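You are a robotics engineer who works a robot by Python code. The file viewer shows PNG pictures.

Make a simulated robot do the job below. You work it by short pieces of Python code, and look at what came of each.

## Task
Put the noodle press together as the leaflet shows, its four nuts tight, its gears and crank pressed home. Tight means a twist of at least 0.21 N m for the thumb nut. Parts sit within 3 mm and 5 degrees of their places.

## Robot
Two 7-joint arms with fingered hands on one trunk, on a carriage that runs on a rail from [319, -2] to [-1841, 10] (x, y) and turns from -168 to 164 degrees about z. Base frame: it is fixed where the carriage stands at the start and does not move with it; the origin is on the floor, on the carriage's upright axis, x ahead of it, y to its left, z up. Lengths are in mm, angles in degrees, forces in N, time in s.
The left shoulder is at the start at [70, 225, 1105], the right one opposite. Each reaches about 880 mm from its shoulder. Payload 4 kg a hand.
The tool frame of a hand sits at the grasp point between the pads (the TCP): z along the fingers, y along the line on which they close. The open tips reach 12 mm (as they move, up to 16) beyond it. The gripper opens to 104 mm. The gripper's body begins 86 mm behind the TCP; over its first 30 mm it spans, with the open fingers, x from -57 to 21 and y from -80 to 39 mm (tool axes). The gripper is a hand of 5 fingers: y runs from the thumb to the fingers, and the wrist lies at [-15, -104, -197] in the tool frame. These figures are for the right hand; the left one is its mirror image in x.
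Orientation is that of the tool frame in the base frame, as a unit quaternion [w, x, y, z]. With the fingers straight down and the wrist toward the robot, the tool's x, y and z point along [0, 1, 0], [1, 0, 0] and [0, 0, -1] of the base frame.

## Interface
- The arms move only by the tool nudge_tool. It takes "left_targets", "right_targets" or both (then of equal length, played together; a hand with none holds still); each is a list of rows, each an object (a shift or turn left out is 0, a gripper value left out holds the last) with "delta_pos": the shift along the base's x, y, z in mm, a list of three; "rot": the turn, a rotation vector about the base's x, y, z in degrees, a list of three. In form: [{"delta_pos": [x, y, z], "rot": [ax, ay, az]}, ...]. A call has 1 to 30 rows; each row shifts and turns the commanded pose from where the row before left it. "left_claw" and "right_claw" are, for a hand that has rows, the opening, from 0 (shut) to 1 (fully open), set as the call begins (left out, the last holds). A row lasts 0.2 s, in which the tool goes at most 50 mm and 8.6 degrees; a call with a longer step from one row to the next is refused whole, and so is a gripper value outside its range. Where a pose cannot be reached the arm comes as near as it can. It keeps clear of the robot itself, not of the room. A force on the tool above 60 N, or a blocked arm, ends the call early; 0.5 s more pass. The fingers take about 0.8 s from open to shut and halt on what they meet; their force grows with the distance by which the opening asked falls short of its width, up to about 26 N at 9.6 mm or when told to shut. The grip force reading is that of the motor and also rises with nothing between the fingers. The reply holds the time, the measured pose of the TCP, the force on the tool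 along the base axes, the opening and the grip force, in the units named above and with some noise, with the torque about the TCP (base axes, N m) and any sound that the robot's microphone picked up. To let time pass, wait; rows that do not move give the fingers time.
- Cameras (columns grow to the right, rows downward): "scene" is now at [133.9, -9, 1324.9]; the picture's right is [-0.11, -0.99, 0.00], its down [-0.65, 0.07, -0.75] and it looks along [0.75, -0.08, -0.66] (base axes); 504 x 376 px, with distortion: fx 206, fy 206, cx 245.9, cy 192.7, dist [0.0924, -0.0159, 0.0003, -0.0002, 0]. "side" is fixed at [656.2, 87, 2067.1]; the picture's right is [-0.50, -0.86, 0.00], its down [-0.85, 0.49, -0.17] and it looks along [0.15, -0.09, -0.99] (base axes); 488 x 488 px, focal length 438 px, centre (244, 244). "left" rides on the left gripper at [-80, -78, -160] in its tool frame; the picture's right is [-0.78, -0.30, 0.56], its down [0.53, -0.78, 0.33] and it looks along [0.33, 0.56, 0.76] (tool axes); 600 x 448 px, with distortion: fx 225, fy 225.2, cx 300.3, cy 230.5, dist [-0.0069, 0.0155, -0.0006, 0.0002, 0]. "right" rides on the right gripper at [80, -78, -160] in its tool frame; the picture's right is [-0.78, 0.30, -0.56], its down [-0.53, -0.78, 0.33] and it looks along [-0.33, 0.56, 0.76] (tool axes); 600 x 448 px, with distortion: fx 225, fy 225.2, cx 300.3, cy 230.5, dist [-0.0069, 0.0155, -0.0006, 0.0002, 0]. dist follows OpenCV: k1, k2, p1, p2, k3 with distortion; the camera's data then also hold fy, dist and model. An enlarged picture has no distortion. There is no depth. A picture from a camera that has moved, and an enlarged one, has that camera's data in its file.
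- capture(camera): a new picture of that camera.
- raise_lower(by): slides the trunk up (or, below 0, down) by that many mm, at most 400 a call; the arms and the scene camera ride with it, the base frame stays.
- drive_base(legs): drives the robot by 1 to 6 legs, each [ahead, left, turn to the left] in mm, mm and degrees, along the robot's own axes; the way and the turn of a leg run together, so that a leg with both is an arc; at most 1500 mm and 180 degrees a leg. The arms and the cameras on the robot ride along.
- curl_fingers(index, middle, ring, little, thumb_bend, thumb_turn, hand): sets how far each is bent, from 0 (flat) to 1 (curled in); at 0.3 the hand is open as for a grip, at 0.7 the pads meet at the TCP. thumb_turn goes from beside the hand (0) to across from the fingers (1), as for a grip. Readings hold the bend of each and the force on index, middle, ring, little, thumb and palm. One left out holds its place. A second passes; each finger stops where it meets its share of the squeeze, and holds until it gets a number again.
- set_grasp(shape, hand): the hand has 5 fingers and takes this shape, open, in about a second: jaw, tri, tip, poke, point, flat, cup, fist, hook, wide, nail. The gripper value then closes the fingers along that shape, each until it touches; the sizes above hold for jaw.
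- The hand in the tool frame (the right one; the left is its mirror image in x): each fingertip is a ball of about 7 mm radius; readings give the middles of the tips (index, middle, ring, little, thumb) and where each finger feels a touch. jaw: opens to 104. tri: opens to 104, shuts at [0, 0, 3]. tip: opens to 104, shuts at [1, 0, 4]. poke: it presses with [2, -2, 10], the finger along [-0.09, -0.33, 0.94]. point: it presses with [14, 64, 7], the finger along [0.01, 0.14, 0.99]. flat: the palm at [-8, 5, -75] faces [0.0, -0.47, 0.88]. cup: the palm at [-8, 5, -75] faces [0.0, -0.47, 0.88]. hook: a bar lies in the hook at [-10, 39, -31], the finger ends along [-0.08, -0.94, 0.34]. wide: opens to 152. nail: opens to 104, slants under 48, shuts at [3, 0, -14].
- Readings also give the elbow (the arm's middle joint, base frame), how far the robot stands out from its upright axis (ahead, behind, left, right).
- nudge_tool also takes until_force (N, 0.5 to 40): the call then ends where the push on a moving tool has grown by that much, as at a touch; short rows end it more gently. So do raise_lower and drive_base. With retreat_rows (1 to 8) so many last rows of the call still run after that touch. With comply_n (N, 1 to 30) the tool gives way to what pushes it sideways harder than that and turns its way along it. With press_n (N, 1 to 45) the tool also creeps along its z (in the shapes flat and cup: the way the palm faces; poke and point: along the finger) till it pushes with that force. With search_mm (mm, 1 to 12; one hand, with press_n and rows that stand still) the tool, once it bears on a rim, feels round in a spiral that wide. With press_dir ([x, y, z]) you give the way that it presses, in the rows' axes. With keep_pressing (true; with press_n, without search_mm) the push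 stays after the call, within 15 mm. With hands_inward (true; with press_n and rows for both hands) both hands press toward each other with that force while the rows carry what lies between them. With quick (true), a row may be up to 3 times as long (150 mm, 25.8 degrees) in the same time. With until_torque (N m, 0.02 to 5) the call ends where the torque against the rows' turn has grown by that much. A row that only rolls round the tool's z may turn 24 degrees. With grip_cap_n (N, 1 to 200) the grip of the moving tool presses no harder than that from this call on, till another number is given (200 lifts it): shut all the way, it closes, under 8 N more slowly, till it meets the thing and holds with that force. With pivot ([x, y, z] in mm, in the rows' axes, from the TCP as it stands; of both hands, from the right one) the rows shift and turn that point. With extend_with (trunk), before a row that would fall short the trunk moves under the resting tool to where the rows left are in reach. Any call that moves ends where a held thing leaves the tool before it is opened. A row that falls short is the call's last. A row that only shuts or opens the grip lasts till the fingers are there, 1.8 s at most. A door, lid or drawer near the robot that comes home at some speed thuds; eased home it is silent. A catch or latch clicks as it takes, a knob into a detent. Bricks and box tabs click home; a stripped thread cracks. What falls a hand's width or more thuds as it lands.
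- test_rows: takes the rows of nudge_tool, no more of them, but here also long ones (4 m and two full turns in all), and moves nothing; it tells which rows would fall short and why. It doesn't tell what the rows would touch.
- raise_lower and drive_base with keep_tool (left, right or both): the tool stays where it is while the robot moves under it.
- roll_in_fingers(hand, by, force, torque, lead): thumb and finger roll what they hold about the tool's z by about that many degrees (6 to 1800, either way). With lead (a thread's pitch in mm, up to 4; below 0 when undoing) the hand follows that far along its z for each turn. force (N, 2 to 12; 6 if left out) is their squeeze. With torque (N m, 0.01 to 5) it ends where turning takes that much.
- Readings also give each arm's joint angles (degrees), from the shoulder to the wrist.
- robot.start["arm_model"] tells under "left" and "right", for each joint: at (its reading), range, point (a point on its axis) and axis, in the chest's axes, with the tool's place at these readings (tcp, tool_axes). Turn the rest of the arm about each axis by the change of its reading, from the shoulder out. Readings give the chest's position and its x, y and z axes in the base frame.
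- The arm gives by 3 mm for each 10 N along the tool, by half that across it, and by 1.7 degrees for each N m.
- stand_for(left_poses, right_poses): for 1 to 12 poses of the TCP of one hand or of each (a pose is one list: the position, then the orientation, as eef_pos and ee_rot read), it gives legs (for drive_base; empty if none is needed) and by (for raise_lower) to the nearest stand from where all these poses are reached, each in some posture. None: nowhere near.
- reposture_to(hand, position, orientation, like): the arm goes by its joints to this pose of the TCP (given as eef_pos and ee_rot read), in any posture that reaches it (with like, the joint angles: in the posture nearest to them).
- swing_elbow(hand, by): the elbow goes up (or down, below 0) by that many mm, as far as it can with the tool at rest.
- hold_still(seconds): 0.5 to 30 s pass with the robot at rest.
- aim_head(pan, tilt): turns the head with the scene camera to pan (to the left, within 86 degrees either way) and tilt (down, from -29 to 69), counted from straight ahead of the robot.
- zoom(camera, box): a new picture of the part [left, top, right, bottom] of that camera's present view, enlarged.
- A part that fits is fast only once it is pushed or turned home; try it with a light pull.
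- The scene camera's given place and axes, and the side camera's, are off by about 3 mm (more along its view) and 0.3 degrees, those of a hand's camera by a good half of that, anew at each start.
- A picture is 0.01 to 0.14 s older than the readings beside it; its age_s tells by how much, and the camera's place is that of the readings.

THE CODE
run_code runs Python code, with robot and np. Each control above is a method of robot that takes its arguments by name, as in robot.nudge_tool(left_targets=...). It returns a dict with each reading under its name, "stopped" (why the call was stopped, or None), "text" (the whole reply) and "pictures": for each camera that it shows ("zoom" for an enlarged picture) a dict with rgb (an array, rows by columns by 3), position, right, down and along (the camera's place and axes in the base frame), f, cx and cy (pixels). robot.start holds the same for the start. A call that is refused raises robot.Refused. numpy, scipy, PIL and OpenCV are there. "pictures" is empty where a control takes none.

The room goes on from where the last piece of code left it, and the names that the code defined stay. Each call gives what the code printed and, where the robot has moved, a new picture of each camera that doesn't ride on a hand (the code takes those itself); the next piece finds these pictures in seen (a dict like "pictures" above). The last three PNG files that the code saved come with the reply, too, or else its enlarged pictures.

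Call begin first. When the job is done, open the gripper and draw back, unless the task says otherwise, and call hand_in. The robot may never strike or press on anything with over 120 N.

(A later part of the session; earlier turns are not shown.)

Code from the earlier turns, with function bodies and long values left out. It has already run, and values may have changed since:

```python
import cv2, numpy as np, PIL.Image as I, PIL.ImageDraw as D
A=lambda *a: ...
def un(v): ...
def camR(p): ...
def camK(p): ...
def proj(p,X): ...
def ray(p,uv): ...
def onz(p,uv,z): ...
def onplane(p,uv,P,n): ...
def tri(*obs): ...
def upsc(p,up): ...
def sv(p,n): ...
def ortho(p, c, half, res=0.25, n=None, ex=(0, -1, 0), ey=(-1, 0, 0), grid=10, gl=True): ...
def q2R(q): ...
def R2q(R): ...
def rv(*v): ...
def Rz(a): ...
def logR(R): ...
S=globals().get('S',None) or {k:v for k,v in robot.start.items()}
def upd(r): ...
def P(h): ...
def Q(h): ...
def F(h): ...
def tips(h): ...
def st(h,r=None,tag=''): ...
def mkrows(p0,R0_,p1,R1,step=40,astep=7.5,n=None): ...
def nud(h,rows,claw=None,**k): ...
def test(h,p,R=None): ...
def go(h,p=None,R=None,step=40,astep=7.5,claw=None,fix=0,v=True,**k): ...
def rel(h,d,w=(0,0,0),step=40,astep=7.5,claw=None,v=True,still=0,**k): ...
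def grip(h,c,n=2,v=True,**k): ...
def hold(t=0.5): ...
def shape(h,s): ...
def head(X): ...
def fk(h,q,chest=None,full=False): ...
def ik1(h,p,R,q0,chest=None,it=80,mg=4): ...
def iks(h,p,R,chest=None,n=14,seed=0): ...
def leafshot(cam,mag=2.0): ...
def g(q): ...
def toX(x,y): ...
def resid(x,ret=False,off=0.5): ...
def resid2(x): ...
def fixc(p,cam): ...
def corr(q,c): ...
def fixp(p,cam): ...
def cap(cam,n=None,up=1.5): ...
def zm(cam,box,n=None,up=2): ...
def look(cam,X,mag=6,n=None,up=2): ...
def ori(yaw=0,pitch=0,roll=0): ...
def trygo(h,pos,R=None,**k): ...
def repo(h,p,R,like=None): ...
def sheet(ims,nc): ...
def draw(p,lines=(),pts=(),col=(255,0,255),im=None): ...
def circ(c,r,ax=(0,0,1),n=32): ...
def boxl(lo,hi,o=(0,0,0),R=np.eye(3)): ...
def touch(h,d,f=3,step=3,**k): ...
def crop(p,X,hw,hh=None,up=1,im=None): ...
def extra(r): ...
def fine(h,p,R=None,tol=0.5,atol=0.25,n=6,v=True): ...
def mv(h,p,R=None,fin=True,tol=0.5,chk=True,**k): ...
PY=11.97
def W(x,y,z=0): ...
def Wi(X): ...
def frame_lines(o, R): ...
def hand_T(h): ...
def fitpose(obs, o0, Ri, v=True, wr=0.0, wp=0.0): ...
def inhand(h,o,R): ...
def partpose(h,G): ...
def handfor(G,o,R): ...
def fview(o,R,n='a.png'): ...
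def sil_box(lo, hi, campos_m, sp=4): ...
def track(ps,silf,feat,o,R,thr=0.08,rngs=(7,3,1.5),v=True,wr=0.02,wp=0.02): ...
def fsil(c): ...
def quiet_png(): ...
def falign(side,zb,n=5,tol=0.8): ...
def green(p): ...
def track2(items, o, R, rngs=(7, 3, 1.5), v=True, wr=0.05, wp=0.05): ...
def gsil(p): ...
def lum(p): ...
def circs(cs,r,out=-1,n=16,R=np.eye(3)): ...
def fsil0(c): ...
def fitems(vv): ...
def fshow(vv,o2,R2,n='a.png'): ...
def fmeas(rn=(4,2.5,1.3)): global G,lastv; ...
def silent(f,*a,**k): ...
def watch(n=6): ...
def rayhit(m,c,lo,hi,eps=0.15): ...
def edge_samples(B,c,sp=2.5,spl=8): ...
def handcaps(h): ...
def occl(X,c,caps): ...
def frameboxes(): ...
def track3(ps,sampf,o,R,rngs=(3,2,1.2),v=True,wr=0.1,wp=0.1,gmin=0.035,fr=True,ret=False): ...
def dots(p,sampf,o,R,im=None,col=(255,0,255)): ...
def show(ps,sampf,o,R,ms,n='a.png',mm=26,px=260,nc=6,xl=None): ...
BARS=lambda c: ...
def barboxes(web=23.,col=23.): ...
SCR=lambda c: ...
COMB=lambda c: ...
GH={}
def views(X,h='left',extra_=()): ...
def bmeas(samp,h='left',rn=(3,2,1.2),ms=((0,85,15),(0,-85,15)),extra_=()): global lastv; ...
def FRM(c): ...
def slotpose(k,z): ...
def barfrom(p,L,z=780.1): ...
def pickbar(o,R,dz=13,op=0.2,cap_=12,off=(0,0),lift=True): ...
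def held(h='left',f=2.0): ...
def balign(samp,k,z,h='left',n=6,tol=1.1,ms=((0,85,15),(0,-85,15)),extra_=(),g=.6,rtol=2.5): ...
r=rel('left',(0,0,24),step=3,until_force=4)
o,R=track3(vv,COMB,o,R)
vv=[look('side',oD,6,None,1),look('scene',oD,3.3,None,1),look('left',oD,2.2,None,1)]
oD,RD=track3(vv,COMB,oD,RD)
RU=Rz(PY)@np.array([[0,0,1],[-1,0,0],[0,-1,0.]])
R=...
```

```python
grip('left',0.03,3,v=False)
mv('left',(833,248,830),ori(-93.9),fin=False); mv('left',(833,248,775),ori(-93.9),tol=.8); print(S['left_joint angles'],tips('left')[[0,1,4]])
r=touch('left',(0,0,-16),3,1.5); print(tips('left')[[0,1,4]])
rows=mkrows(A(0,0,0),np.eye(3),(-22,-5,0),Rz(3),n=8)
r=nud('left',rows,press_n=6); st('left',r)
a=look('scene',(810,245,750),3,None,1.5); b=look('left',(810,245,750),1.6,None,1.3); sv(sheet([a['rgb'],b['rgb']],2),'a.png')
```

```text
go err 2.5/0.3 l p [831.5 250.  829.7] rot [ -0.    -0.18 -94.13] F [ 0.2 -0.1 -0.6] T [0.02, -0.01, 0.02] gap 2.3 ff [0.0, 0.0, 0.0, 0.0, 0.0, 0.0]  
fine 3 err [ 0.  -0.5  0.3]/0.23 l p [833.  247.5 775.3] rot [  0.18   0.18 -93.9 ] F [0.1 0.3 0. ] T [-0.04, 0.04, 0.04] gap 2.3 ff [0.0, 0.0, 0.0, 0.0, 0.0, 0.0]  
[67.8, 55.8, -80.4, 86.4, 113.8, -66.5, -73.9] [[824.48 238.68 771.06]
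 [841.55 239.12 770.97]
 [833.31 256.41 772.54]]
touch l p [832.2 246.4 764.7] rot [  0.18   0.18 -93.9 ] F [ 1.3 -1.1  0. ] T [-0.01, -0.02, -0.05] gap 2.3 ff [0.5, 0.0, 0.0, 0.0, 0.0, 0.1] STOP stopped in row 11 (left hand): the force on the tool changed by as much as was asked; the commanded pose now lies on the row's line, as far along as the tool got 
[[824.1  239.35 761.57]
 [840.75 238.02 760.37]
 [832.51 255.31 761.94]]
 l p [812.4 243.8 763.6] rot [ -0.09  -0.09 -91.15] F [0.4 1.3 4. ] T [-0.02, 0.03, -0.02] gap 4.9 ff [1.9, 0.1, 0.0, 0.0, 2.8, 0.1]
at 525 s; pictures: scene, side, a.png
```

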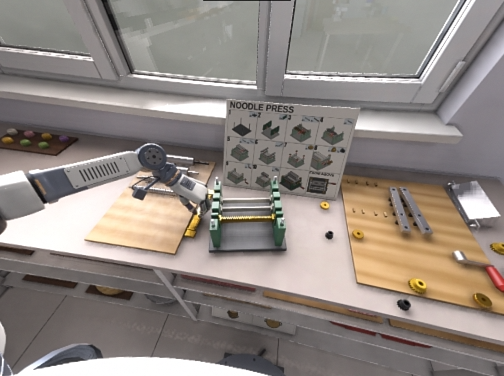

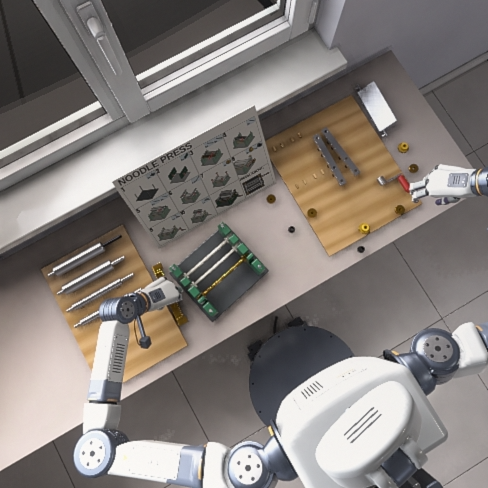

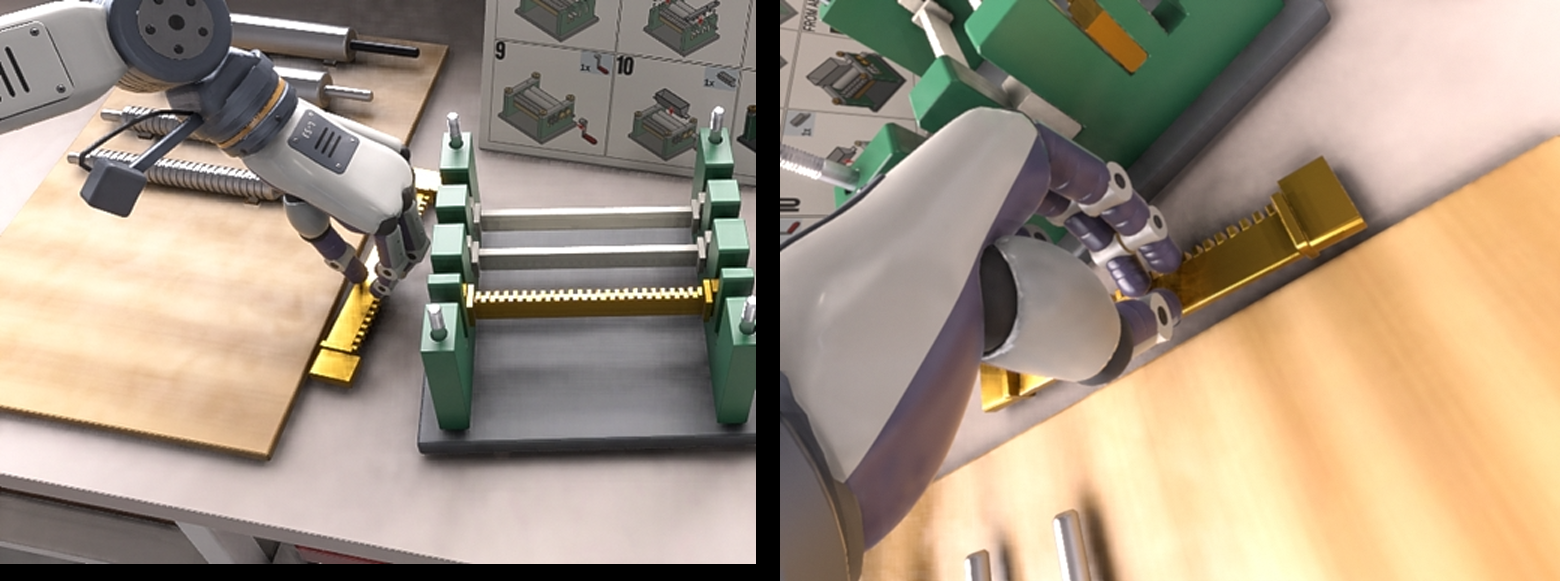

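```python
rel('left',(0,0,60),step=15); grip('left',0.03,2,v=False)
go('left',(880,300,880),ori(-30)); hold()
def dmeas(o,R,rn=(6,3,2,1.2),cams=('side','scene')):
    vv=[look(c,o,{'side':5.5,'scene':3.3}.get(c,2),None,1) for c in cams]
    o,R=track3(vv,COMB,o,R,rngs=rn); print(o,'yaw',np.degrees(np.arctan2(R[1,1],R[0,1])),R[2]); show(vv,COMB,o,R,[(0,85,15),(0,-85,15)]); return o,R
oD,RD=dmeas(oD,RD)
e=oD+RD@A(0,98.7,13); e[2]=750.5; print(e)
Rp=ori(-10); th=Rp@A(0,-8.5,3.5)
start=e+A(14,0,1)-th
mv('left',start+A(0,0,50),Rp,fin=False); r=go('left',start+A(0,0,2),Rp,step=5,until_force=3); assert not r['stopped']; fine('left',start,Rp,tol=.8,n=3); print(tips('left')[4])
r=touch('left',(-40,-1,0),6,3)
a=look('scene',(810,245,750),3,None,1.5); b=look('side',(810,245,750),5,None,1.15); sv(sheet([a['rgb'],b['rgb']],2),'b.png')
```

```text
rel l p [811.6 244.5 770.5] rot [ -0.27   0.09 -90.92] F [-0.4  0.1  0.3] T [0.0, 0.03, 0.01] gap 4.8 ff [0.1, 0.0, 0.0, 0.0, 0.0, 0.0] STOP stopped in row 3 (left hand): the held thing left the tool; the commanded pose is now the measured one 
go err 1.4/0.3 l p [879.6 299.  880.9] rot [ -0.08   0.25 -29.9 ] F [-0.1 -0.3 -0.7] T [0.01, -0.01, 0.01] gap 4.9 ff [0.0, 0.0, 0.1, 0.0, 0.0, 0.1]  
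trk n [162, 150] mad 0.35 score 0.33
[830.02 255.31 748.89] yaw -4.941972602637244 [-1.   -0.01  0.  ]
[927.23 233.86 750.5 ]
go err 1.0/0.2 l p [950.3 233.1 804.8] rot [-0.16 -0.16 -9.98] F [0.7 1.1 0.1] T [0.02, 0.03, -0.01] gap 4.9 ff [0.0, 0.1, 0.0, 0.0, 0.1, 0.0]  
go err 1.6/0.4 l p [949.9 231.9 755.5] rot [  0.    -0.32 -10.14] F [ 0.2 -0.5 -0.8] T [0.02, 0.01, -0.05] gap 4.9 ff [0.1, 0.1, 0.0, 0.0, 0.0, 0.0]  
fine 2 err [ 0.1   0.92 -0.2 ]/0.26 l p [949.7 233.3 754.8] rot [-0.24  0.08 -9.98] F [-0.5  1.2 -0.3] T [-0.01, 0.03, 0.02] gap 4.9 ff [0.1, 0.0, 0.0, 0.0, 0.1, 0.1]  
[939.15 235.65 752.01]
touch l p [908.9 231.1 754.6] rot [-0.24  0.24 -9.98] F [-0.5  0.3  0.2] T [0.0, 0.03, 0.03] gap 2.4 ff [0.1, 0.0, 0.0, 0.0, 0.7, 0.0]
at 538 s; pictures: scene, side, a.png, b.png
```

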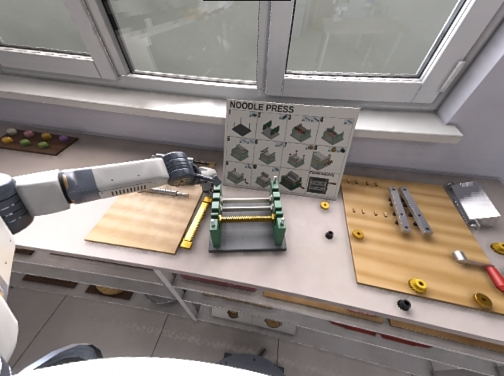

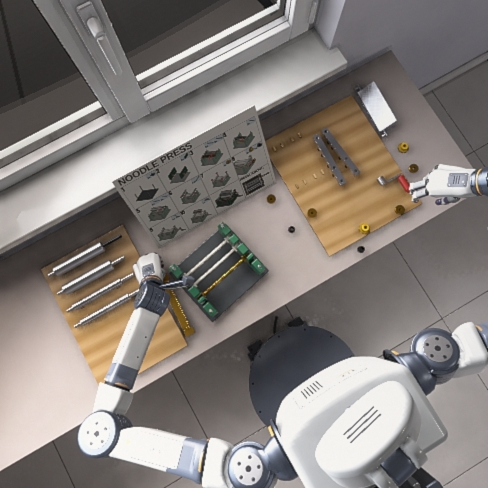

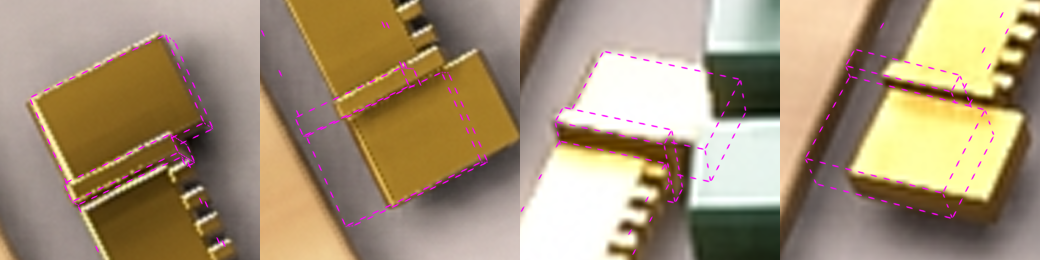

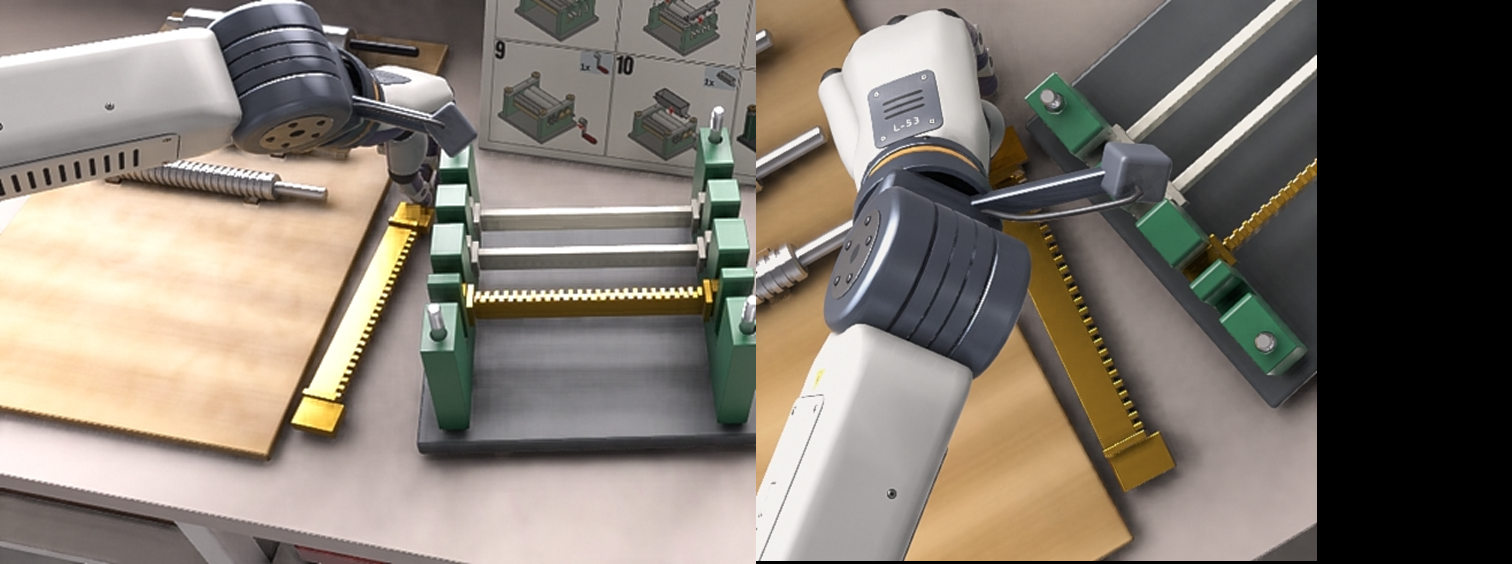

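```python
r=touch('left',(-26,0,0),6,3)
rel('left',(4,0,0),step=2); r=rel('left',(0,0,40),step=8)
if r['stopped']: rel('left',(0,0,40),step=8)
go('left',(880,300,900),ori(-20)); go('left',(760,560,950),ori(-20)); hold()
k=look('side',(770,235,750),5.5,'b.png',1.6)
ortho(k,(770,235,755.7),(130,70),0.25,'a.png',ex=(1,0,0),ey=(0,-1,0),gl=False)
```

```text
touch l p [882.8 230.3 755.1] rot [-0.24  0.08 -9.98] F [0.7 0.9 0.8] T [-0.03, 0.0, -0.03] gap 2.6 ff [0.0, 0.1, 0.0, 0.1, 0.7, 0.0]  
rel l p [887.9 230.6 754.6] rot [ -0.24   0.24 -10.07] F [-0.5 -0.4 -0.5] T [0.03, 0.01, -0.02] gap 4.5 ff [0.0, 0.0, 0.0, 0.0, 0.1, 0.1]  
rel l p [887.1 229.6 795.9] rot [-0.24  0.24 -9.98] F [ 0.6 -0.7  0.5] T [0.0, -0.01, 0.0] gap 3.1 ff [0.0, 0.1, 0.0, 0.0, 0.1, 0.1]  
go err 2.5/0.4 l p [880.7 300.7 897.7] rot [  0.    -0.33 -19.79] F [-1.   0.3  0.2] T [-0.03, 0.0, 0.02] gap 3.1 ff [0.0, 0.0, 0.0, 0.1, 0.0, 0.0]  
go err 2.5/0.5 l p [758.1 558.9 951.2] rot [ -0.08  -0.08 -20.52] F [ 0.3 -0.8 -0.5] T [-0.03, 0.0, -0.02] gap 3.1 ff [0.1, 0.1, 0.0, 0.0, 0.0, 0.0]
at 546 s; pictures: scene, side, b.png, a.png
```

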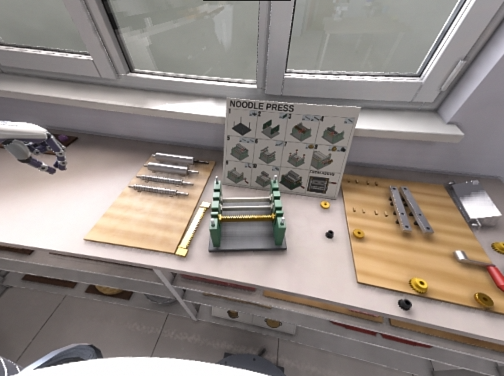

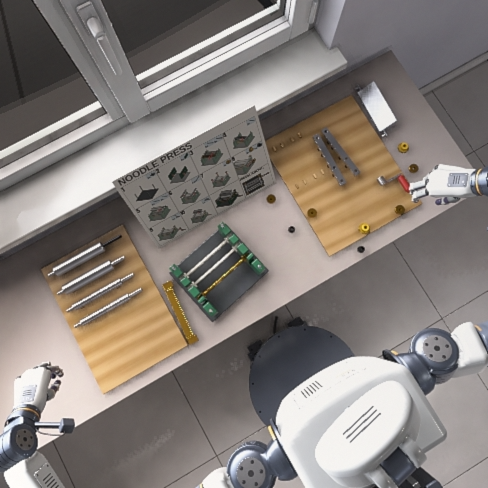

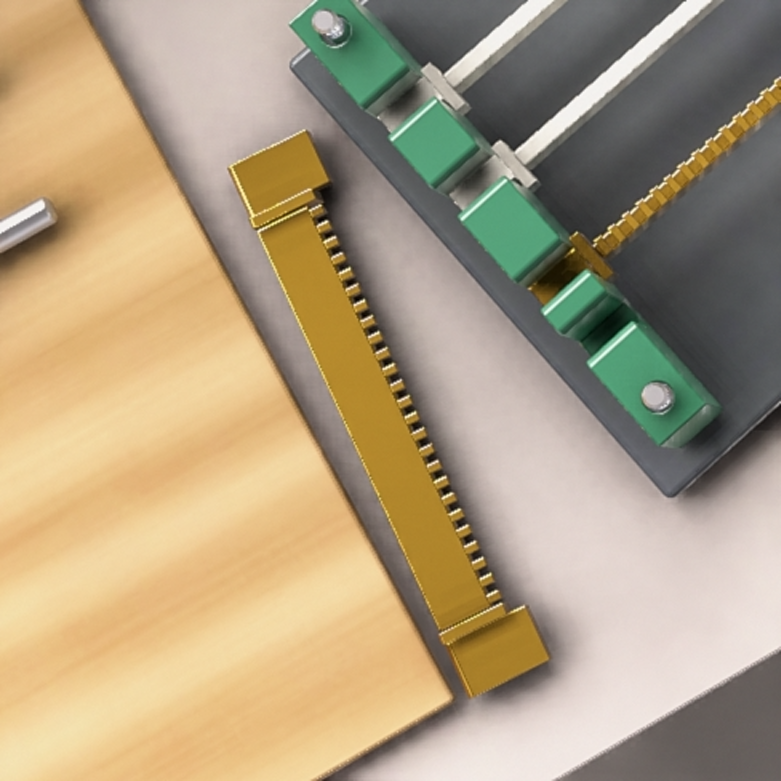

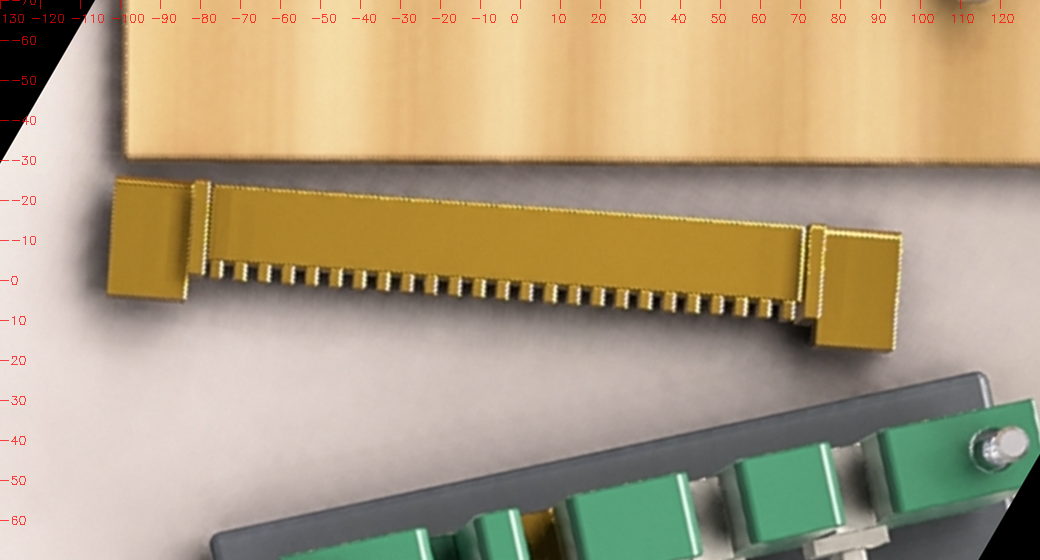

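```python
Rp=ori(0); th=Rp@A(S['left_fingertips'][0]); print(th)
start=A(680,273,759)-th
mv('left',start+A(0,0,70),Rp,fin=False); mv('left',start+A(0,0,15),Rp,tol=1); r=go('left',start,Rp,step=3,until_force=3); print(tips('left')[[0,1,4]])
r=touch('left',(0,-33,-1.5),6,3)
rel('left',(0,4,1),step=2); r=rel('left',(0,0,40),step=8)
if r['stopped']: rel('left',(0,0,40),step=8)
go('left',(700,300,900),ori(-20)); go('left',(760,560,950),ori(-20)); hold()
k=look('side',(770,235,750),5.5,None,1.6)
ortho(k,(770,235,755.7),(130,70),0.25,'a.png',ex=(1,0,0),ey=(0,-1,0),gl=False)
```

```text
[ 8.7 -8.7 -4.1]
Traceback (most recent call last):
  File "code77", line 4, in <module>
    mv('left',start+A(0,0,70),Rp,fin=False); mv('left',start+A(0,0,15),Rp,tol=1); r=go('left',start,Rp,step=3,until_force=3); print(tips('left')[[0,1,4]])
    ~~^^^^^^^^^^^^^^^^^^^^^^^^^^^^^^^^^^^^^
Exception: NO left hand would fall short: row 1 (row 1: joint 4 at its end (1 is at the shoulder); short by 46.0 mm and 3.0 degrees; the last pose is in reach with the trunk moved by 100.0 mm; with extend_with the robot looks for a place from which the rows are in reach)
left fingertips at the last pose, as now bent (base frame): [[681.0, 274.0, 830.0], [680.0, 292.0, 830.0], [666.0, 308.0, 889.0], [665.0, 319.
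at 546 s; pictures: scene, side
```

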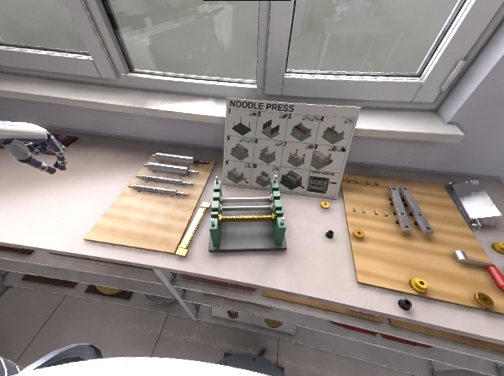

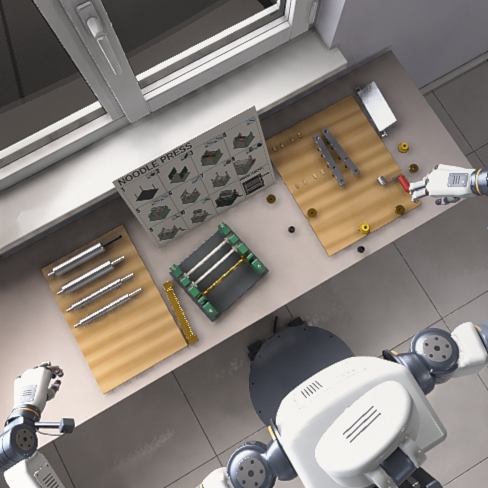

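```python
r=upd(robot.drive_base(legs=[[-110,0,0]])); print(S['robot x, y, heading'],r['stopped'])
mv('left',start+A(0,0,70),Rp,fin=False); mv('left',start+A(0,0,15),Rp,tol=1); r=go('left',start,Rp,step=3,until_force=3); print(tips('left')[[0,1,4]])
r=touch('left',(0,-33,-1.5),6,3)
rel('left',(0,4,1),step=2); r=rel('left',(0,0,40),step=8)
if r['stopped']: rel('left',(0,0,40),step=8)
go('left',(680,300,900),ori(-20)); go('left',(700,520,980),ori(-20)); hold()
k=look('side',(770,235,750),5.5,None,1.6)
ortho(k,(770,235,755.7),(130,70),0.25,'a.png',ex=(1,0,0),ey=(0,-1,0),gl=False)
```

```text
[200.8, -2.4, -0.3] None
go err 1.5/0.2 l p [671.2 281.5 831.6] rot [0.16 0.   0.16] F [ 0.4  0.3 -0.5] T [-0.03, 0.02, -0.03] gap 3.1 ff [0.0, 0.0, 0.1, 0.0, 0.1, 0.0]  
fine 3 err [ 0.7  0.1 -0.4]/0.16 l p [672.  281.8 777.7] rot [0.   0.16 0.  ] F [-0.1 -0.2 -0.9] T [0.0, 0.02, -0.03] gap 3.1 ff [0.1, 0.0, 0.1, 0.0, 0.1, 0.0]  
go err 2.2/0.2 l p [672.8 281.2 764.7] rot [0.   0.16 0.  ] F [ 0.3  0.2 -0.7] T [0.01, 0.0, -0.02] gap 3.1 ff [0.0, 0.0, 0.0, 0.1, 0.1, 0.0]  
[[681.49 272.5  760.58]
 [681.19 290.   760.38]
 [663.49 281.4  761.93]]
touch l p [672.7 248.  762.9] rot [0.   0.16 0.  ] F [ 0.5  0.1 -1.1] T [-0.01, -0.02, 0.0] gap 2.7 ff [0.4, 0.0, 0.0, 0.0, 0.0, 0.0]  
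rel l p [673.1 251.4 762.4] rot [0.   0.16 0.  ] F [0.1 0.8 0.2] T [0.01, 0.03, -0.03] gap 2.9 ff [0.0, 0.0, 0.0, 0.0, 0.0, 0.1]  
rel l p [671.9 250.  802.5] rot [0.   0.16 0.  ] F [ 0.3 -0.6  0.1] T [-0.02, 0.01, 0.02] gap 2.4 ff [0.0, 0.0, 0.1, 0.0, 0.0, 0.0]  
go err 1.0/0.3 l p [680.6 299.8 900.8] rot [ -0.08  -0.24 -20.11] F [0.6 1.  0.2] T [-0.01, -0.01, 0.0] gap 2.4 ff [0.1, 0.0, 0.0, 0.0, 0.1, 0.0]  
go err 3.4/0.5 l p [698.8 521.1 977. ] rot [ -0.16  -0.49 -20.04] F [ 0.3  0.3 -0.5] T [-0.04, 0.01, 0.01] gap 2.4 ff [0.1, 0.0, 0.0, 0.0, 0.0, 0.1]
at 563 s; pictures: scene, side, a.png
```

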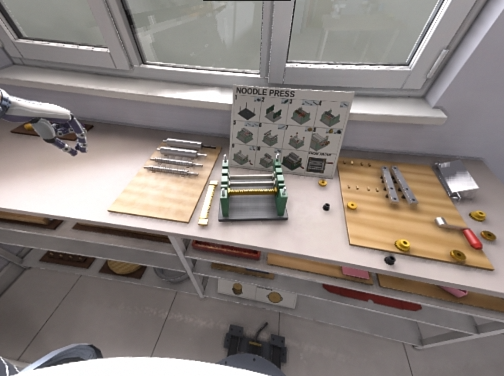

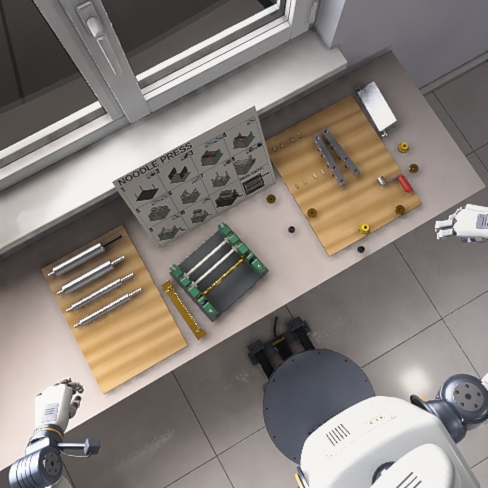

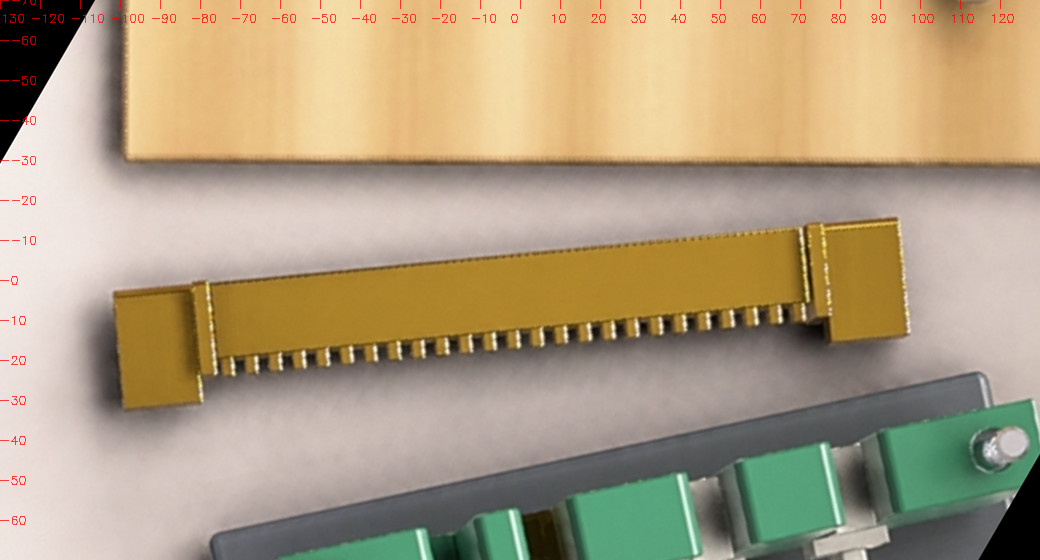

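```python
r=upd(robot.drive_base(legs=[[0,0,15]])); r=upd(robot.raise_lower(by=70)); print(S['robot x, y, heading'],S['chest position'],P('right'))
head((770,230,760)); hold()
RD=Rz(5.1)@np.array([[0,1,0],[0,0,-1],[-1,0,0.]]); oD,RD=dmeas(A(766.8,241,750.3),RD,rn=(2,1.2))
yawD=np.degrees(np.arctan2(RD[1,1],RD[0,1])); RD=Rz(yawD)@np.array([[0,1,0],[0,0,-1],[-1,0,0.]]); oD[2]=750.6
gp=oD+RD@A(0,0,11.5)+A(0,0,3.4); Rg=ori(90+yawD,1.5)
mv('right',(760,-100,1000),ori(80),fin=False,claw=0.33)
mv('right',gp+A(0,0,200),Rg,fin=False); print(S['right_joint angles'],S['right_finger_gap'])
print(test('right',gp,Rg)[:300])
print(test('right',W(-70,0,180),RU)[:300])
```

```text
[203.1, 0.3, 14.5] [202.8, -2.1, 1170.7] [ 673.  -348.8 1089.4]
trk n [197, 213] mad 0.27 score 0.53
[766.53 241.59 749.32] yaw 5.3442015560758005 [-1.   -0.   -0.01]
go err 2.4/0.4 r p [759.8 -97.7 999.2] rot [-0.26  0.26 80.13] F [-0.5 -1.1  0.2] T [0.02, 0.01, -0.01] gap 35.0 ff [0.0, 0.0, 0.1, 0.0, 0.1, 0.1]  
go err 3.9/0.3 r p [767.2 227.  951.7] rot [ 1.46 -1.46 95.26] F [-1.1  0.4  0.9] T [0.0, 0.0, 0.01] gap 35.1 ff [0.0, 0.1, 0.1, 0.1, 0.0, 0.0]  
[72.5, 10.6, -65.1, 69.2, 84.4, -68.8, -30.1] 35.1
every row is in reach
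right fingertips at the last pose, as now bent (base frame): [[757.0, 254.0, 753.0], [774.0, 256.0, 753.0], [794.0, 225.0, 811.0], [805.0, 225.0, 818.0], [770.0, 206.0, 752.0]]
every row is in reach
right fingertips at the last pose, as now bent (base frame): [[751.0, 58.0, 914.0], [747.0, 75.0, 914.0], [686.0, 79.0, 945.0], [677.0, 89.0, 946.0], [748.0, 67.0, 963.0]]
at 572 s; pictures: scene, side, a.png
```

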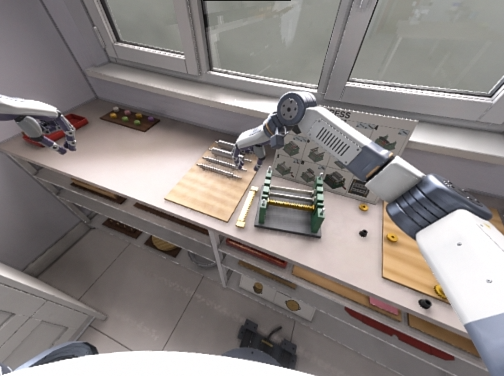

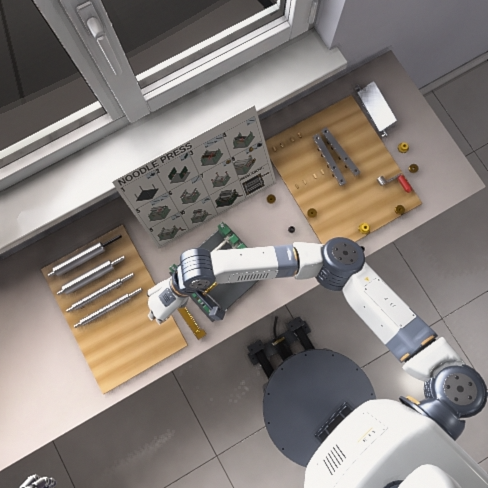

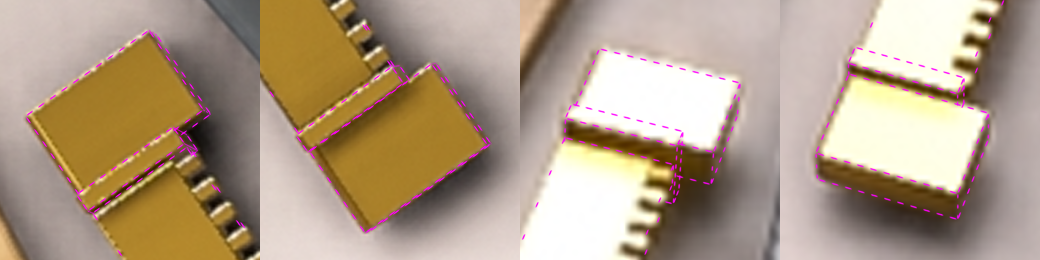

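```python
r=go('right',gp+A(0,0,70),Rg,step=15); r=go('right',gp+A(0,0,18),Rg,step=5,until_force=4); assert not r['stopped']
fine('right',gp+A(0,0,18),Rg); print(S['right_elbow'])
GH['right']=inhand('right',oD,RD)
a=look('scene',gp+A(0,-40,70),3,None,1.6); b=look('right',gp,1.6,None,1.3); sv(sheet([a['rgb'],dots(b,COMB,oD,RD)],2),'a.png')
```

```text
go err 3.3/0.4 r p [768.6 230.8 827.1] rot [ 1.64 -0.91 95.27] F [1.1 0.  0.2] T [0.04, 0.03, 0.02] gap 35.1 ff [0.0, 0.0, 0.1, 0.0, 0.1, 0.1]  
go err 3.2/0.2 r p [765.  231.3 770.6] rot [ 1.   -1.19 95.38] F [-0.4 -0.8  0.4] T [0.0, -0.04, 0.01] gap 35.1 ff [0.1, 0.0, 0.1, 0.0, 0.0, 0.0]  
fine 5 err [-1.2   0.36 -0.1 ]/0.20 r p [766.4 230.5 771.9] rot [ 1.09 -1.28 95.27] F [0.3 0.4 0.7] T [-0.01, 0.02, -0.02] gap 35.1 ff [0.0, 0.0, 0.1, 0.0, 0.0, 0.0]  
[616.7, -140.7, 1003.9]
at 580 s; pictures: scene, side, a.png
```

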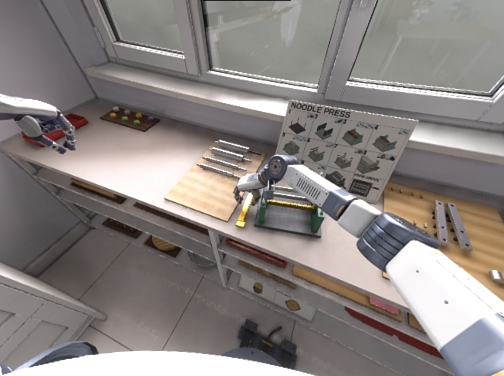

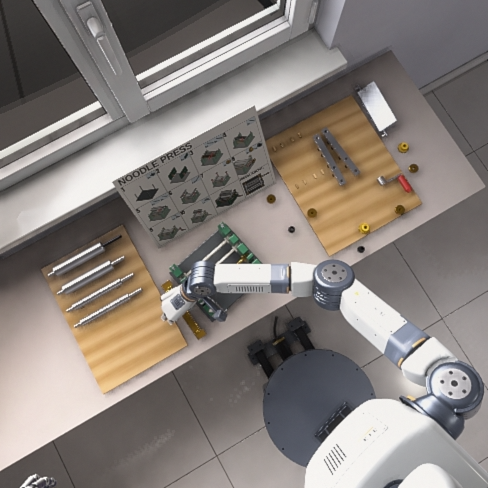

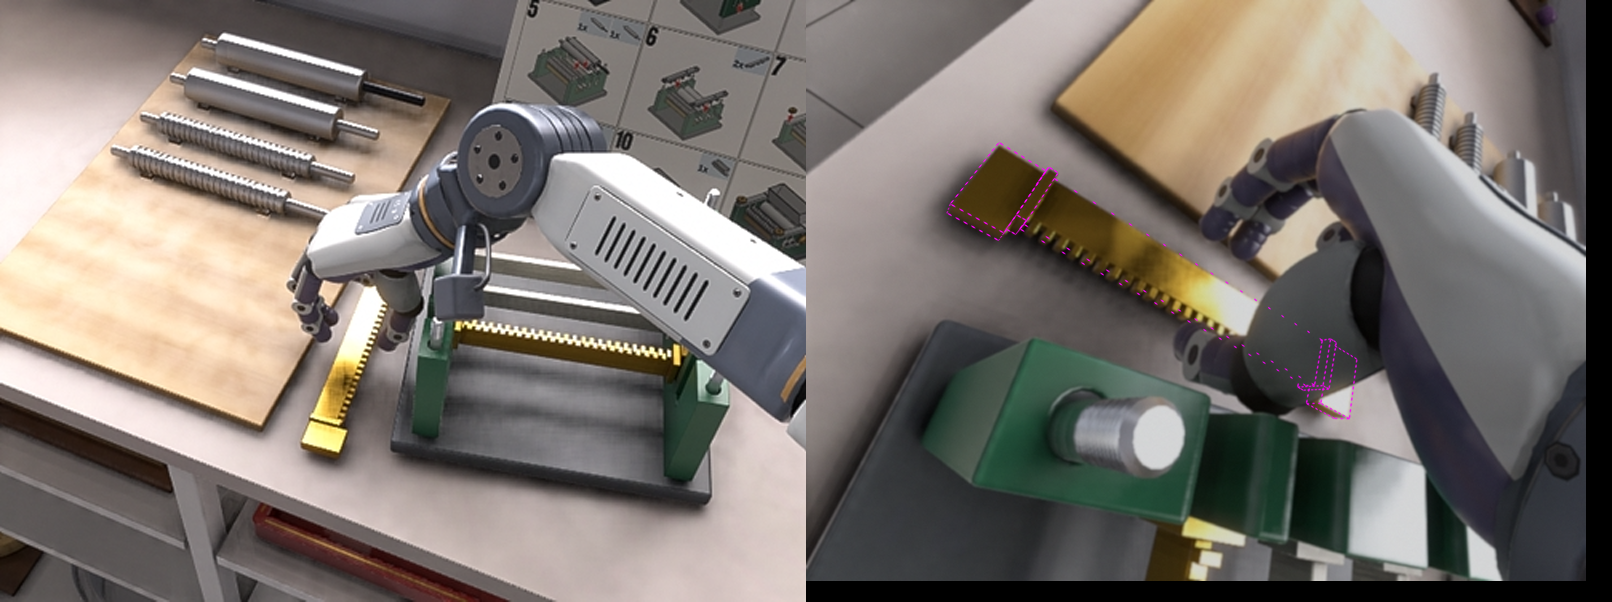

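```python
grip('right',0.30,2)
r=touch('right',(0.8,0,-23),2.5,1.2); print(tips('right')[[0,1,4]])
a=look('scene',gp+A(0,-10,20),6,None,1.6); b=look('right',gp,3,None,1.3); sv(sheet([a['rgb'],dots(b,COMB,oD,RD)],2),'a.png')
```

```text
grip r p [766.3 230.6 772. ] rot [ 1.09 -1.28 95.27] F ('mean', [-0.12, 0.2, -0.19]) T [-0.01, 0.0, 0.0] gap 29.4 ff [0.1, 0.1, 0.0, 0.0, 0.0, 0.1]  
touch r p [766.7 230.6 752.5] rot [ 1.   -1.19 95.27] F [ 0.2 -0.1 -0.5] T [0.0, 0.0, 0.01] gap 29.9 ff [0.1, 0.0, 0.0, 0.0, 0.3, 0.0] STOP stopped in row 20 (right hand): the force on the tool changed by as much as was asked; the commanded pose now lies on the row's line, as far along as the tool got 
[[755.97 252.29 749.11]
 [772.84 253.46 748.75]
 [769.5  206.91 749.83]]
at 586 s; pictures: scene, side, a.png
```

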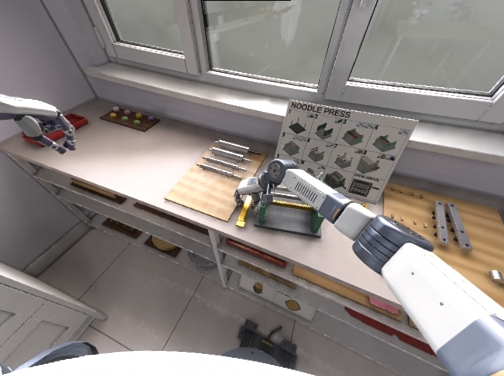

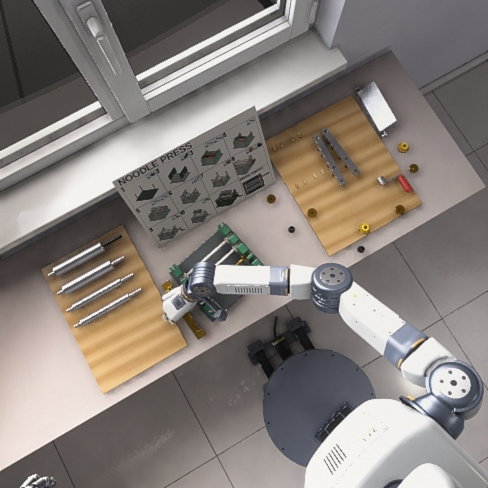

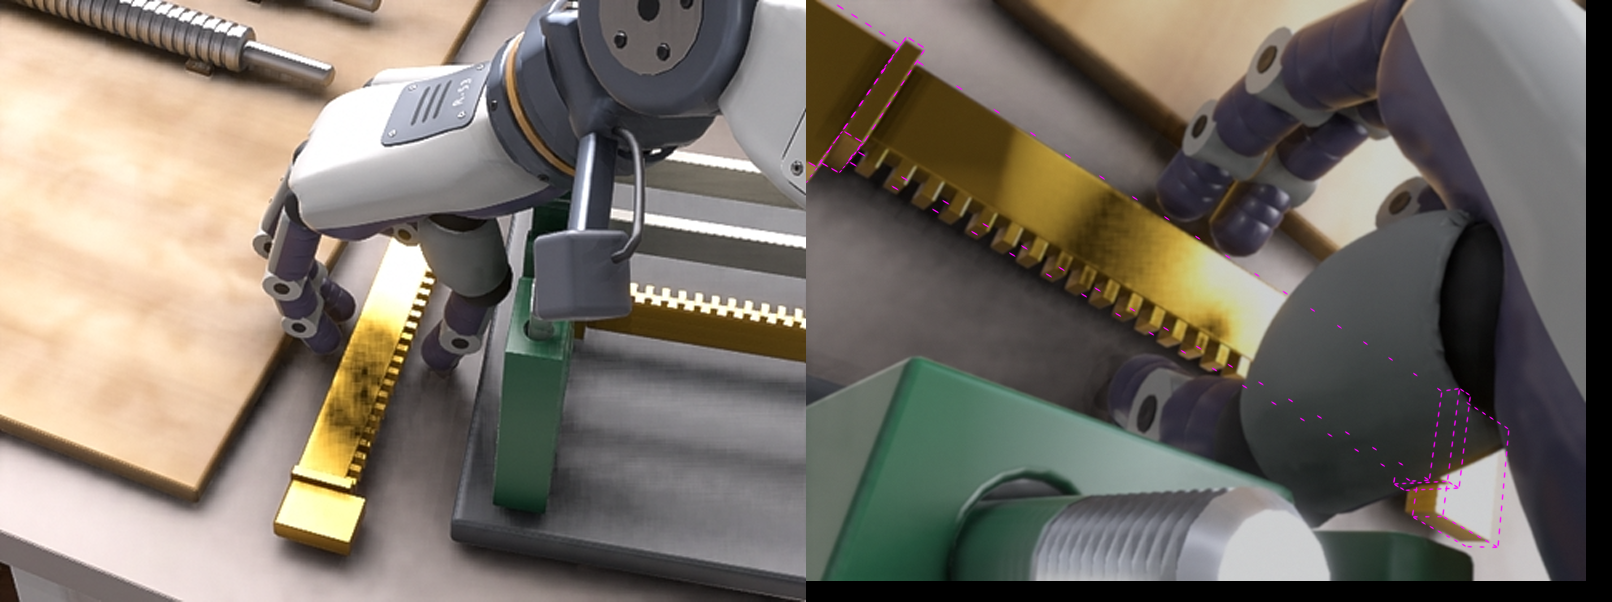

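```python
fine('right',P('right')+A(0.7,0,1.4),ori(90+yawD,2.5),tol=.45,n=6); print(tips('right')[[0,1,4]])
grip('right',0.17,5,grip_cap_n=4); print(S['right_fingertips'])
grip('right',0.12,4,grip_cap_n=7); print(S['right_fingertips'])
GH['right']=inhand('right',oD,RD)
o,R=bmeas(COMB,'right'); print(R)
```

```text
fine 5 err [-0.7 -0.1 -0.7]/0.40 r p [766.7 230.5 753.2] rot [ 2.19 -1.82 95.71] F [-0.8 -0.5 -0.1] T [0.0, -0.01, 0.01] gap 29.8 ff [0.1, 0.0, 0.0, 0.0, 0.2, 0.0]  
[[755.78 252.17 750.31]
 [772.63 253.48 749.86]
 [769.67 206.89 750.05]]
grip r p [766.6 230.6 753. ] rot [ 2.19 -1.82 95.71] F ('mean', [-0.03, 0.24, 0.1]) T [-0.03, 0.0, -0.01] gap 20.3 ff [1.4, 2.4, 0.0, 0.0, 3.7, 0.0]  
[[8.8, 16.3, 4.1], [-9.5, 17.8, 4.0], [-24.4, -7.4, -61.2], [-35.7, -7.0, -66.8], [0.0, -17.6, 2.9]]
grip r p [766.7 230.6 752.9] rot [ 2.19 -1.82 95.71] F ('mean', [-0.25, 0.2, -0.32]) T [0.0, 0.02, 0.0] gap 20.2 ff [2.9, 3.7, 0.0, 0.1, 6.1, 0.0]  
[[8.8, 16.3, 4.1], [-7.7, 17.1, 3.9], [-25.7, -4.9, -65.3], [-37.2, -5.1, -70.1], [0.0, -17.6, 2.9]]
trk n [174, 110, 114] mad 0.30 score 0.52
 t 591.1 rot [ 73.41  65.58 -74.59] L [ 75.95 157.42  -6.69] R [-100.88  177.77   -6.33] tcp [-3.85 -0.41 10.85]
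[[-0.    1.    0.09]
 [-0.01  0.09 -1.  ]
 [-1.   -0.    0.01]]
at 591 s; pictures: scene, side, a.png
```

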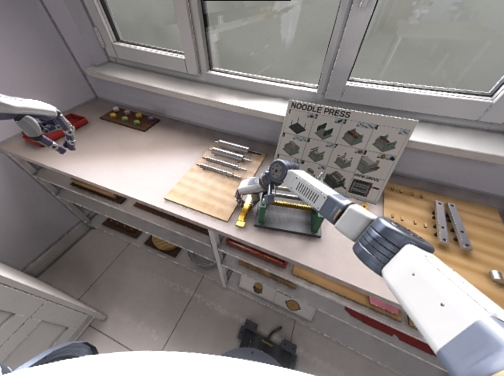

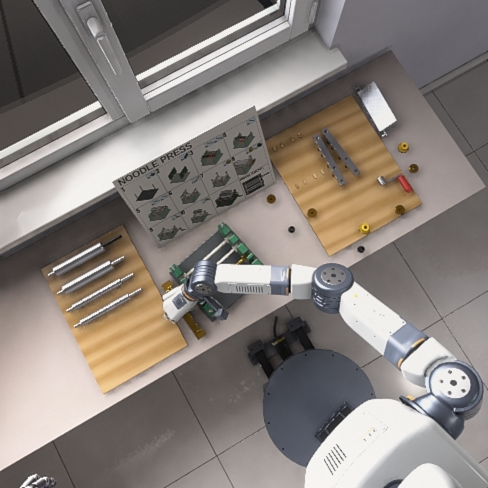

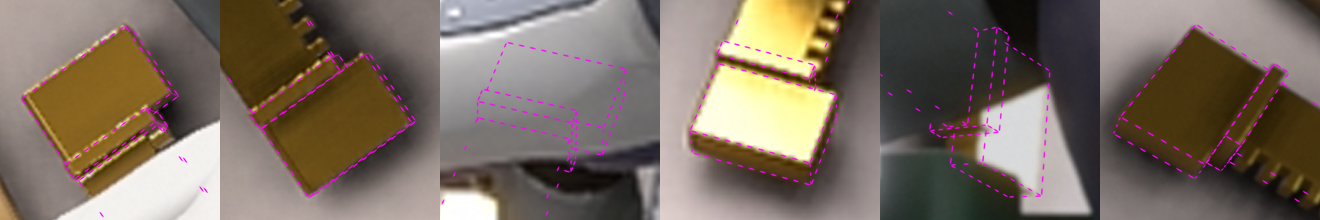

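```python
def rmeas(rn=(5,3,2,1.2),cams=None):
    global lastv
    o,R=partpose('right',GH['right']); X=o+R@A(0,0,12)
    lastv=[look('side',X,5,None,1),look('scene',X,3.3,None,1),look('right',X+R@A(0,-30,0),1.5,None,1)]+[look('left',X,2.5,None,1) for i in range(cams or 0)]
    o,R=track3(lastv,COMB,o,R,rngs=rn); GH['right']=G=inhand('right',o,R)
    print('inhand rot',logR(G[1]@GD0.T),'tcp',-G[1].T@G[0]); show(lastv,COMB,o,R,[(0,85,15),(0,-85,15)],px=200,nc=8); return o,R
GD0=GH['right'][1].copy()
rel('right',(0,0,10),step=2,still=3); print(S['right_fingertips']); rmeas()
grip('right',0.10,3,grip_cap_n=10); hold(2); print(S['right_fingertips']); rmeas()
```

```text
rel r p [768.2 229.8 762.6] rot [ 2.1  -2.1  95.37] F ('mean', [-0.32, -0.12, -2.24]) T [-0.01, -0.03, -0.01] gap 20.1 ff [2.9, 3.4, 0.0, 0.0, 6.2, 0.1]  
[[8.8, 16.3, 4.1], [-7.7, 17.1, 3.9], [-25.7, -4.9, -65.3], [-37.2, -5.1, -70.1], [0.0, -17.6, 2.9]]
trk n [175, 115, 126] mad 0.25 score 0.54
inhand rot [-0.24  0.98  0.42] tcp [-5.71 -0.09 11.07]
grip r p [768.  229.8 762.5] rot [ 2.1  -2.1  95.37] F ('mean', [0.14, -0.14, -2.65]) T [0.01, -0.01, 0.01] gap 20.0 ff [4.2, 4.9, 0.0, 0.0, 9.0, 0.0]  
[[7.7, 16.1, 3.9], [-8.1, 16.0, 3.6], [-24.3, -3.9, -64.4], [-37.2, -5.1, -70.1], [0.0, -17.6, 2.9]]
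trk n [177, 117, 107] mad 0.24 score 0.52
inhand rot [-1.39  1.41 -0.23] tcp [-5.95 -0.21 10.95]
at 596 s; pictures: scene, side, a.png
```

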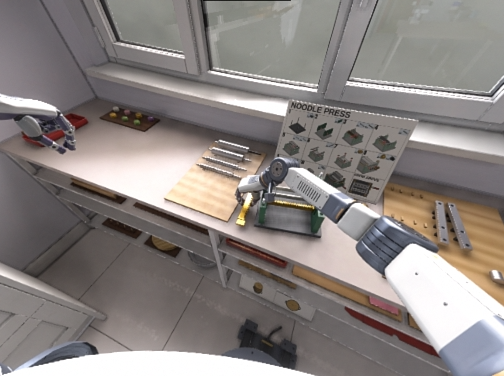

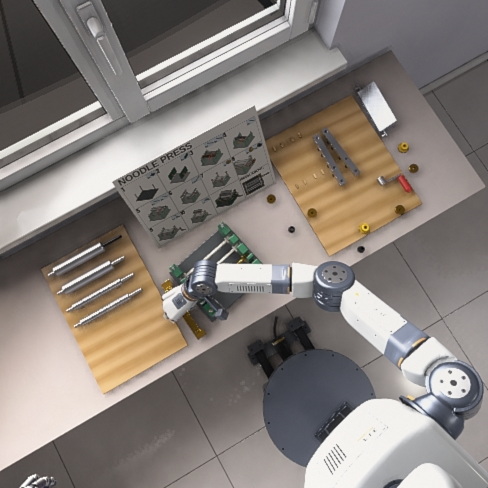

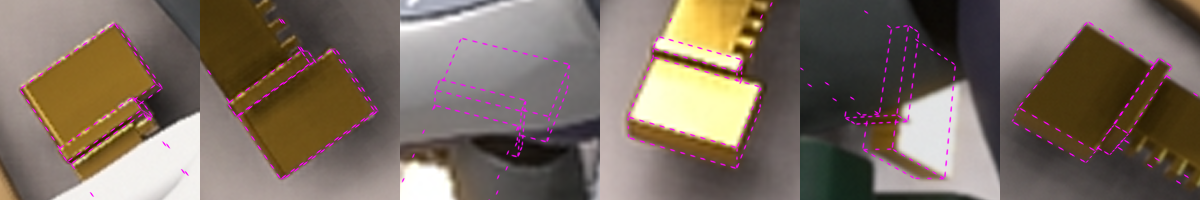

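```python
def hshot(): return zm('right',[200,140,380,275],None,1)
a=hshot(); hold(6); b=hshot(); nud('right',[{'delta_pos':[0,0,2]},{'delta_pos':[0,0,-2]}]*3); hold(1); c=hshot(); st('right'); rmeas()
m=np.dstack([cv2.cvtColor(q['rgb'].astype('uint8'),cv2.COLOR_RGB2GRAY) for q in (a,c,c)])
sv(sheet([c['rgb'],m],2),'b.png')
```

```text
r p [768.4 230.3 763. ] rot [ 2.1  -2.1  95.37] F [-0.6 -0.5 -2.5] T [-0.01, 0.02, 0.01] gap 17.4 ff [3.8, 5.3, 0.1, 0.0, 9.3, 0.0]  
trk n [158, 109, 99] mad 0.28 score 0.47
inhand rot [-3.73 -0.31  0.84] tcp [-7.34 -0.44 10.13]
at 604 s; pictures: scene, side, a.png, b.png
```

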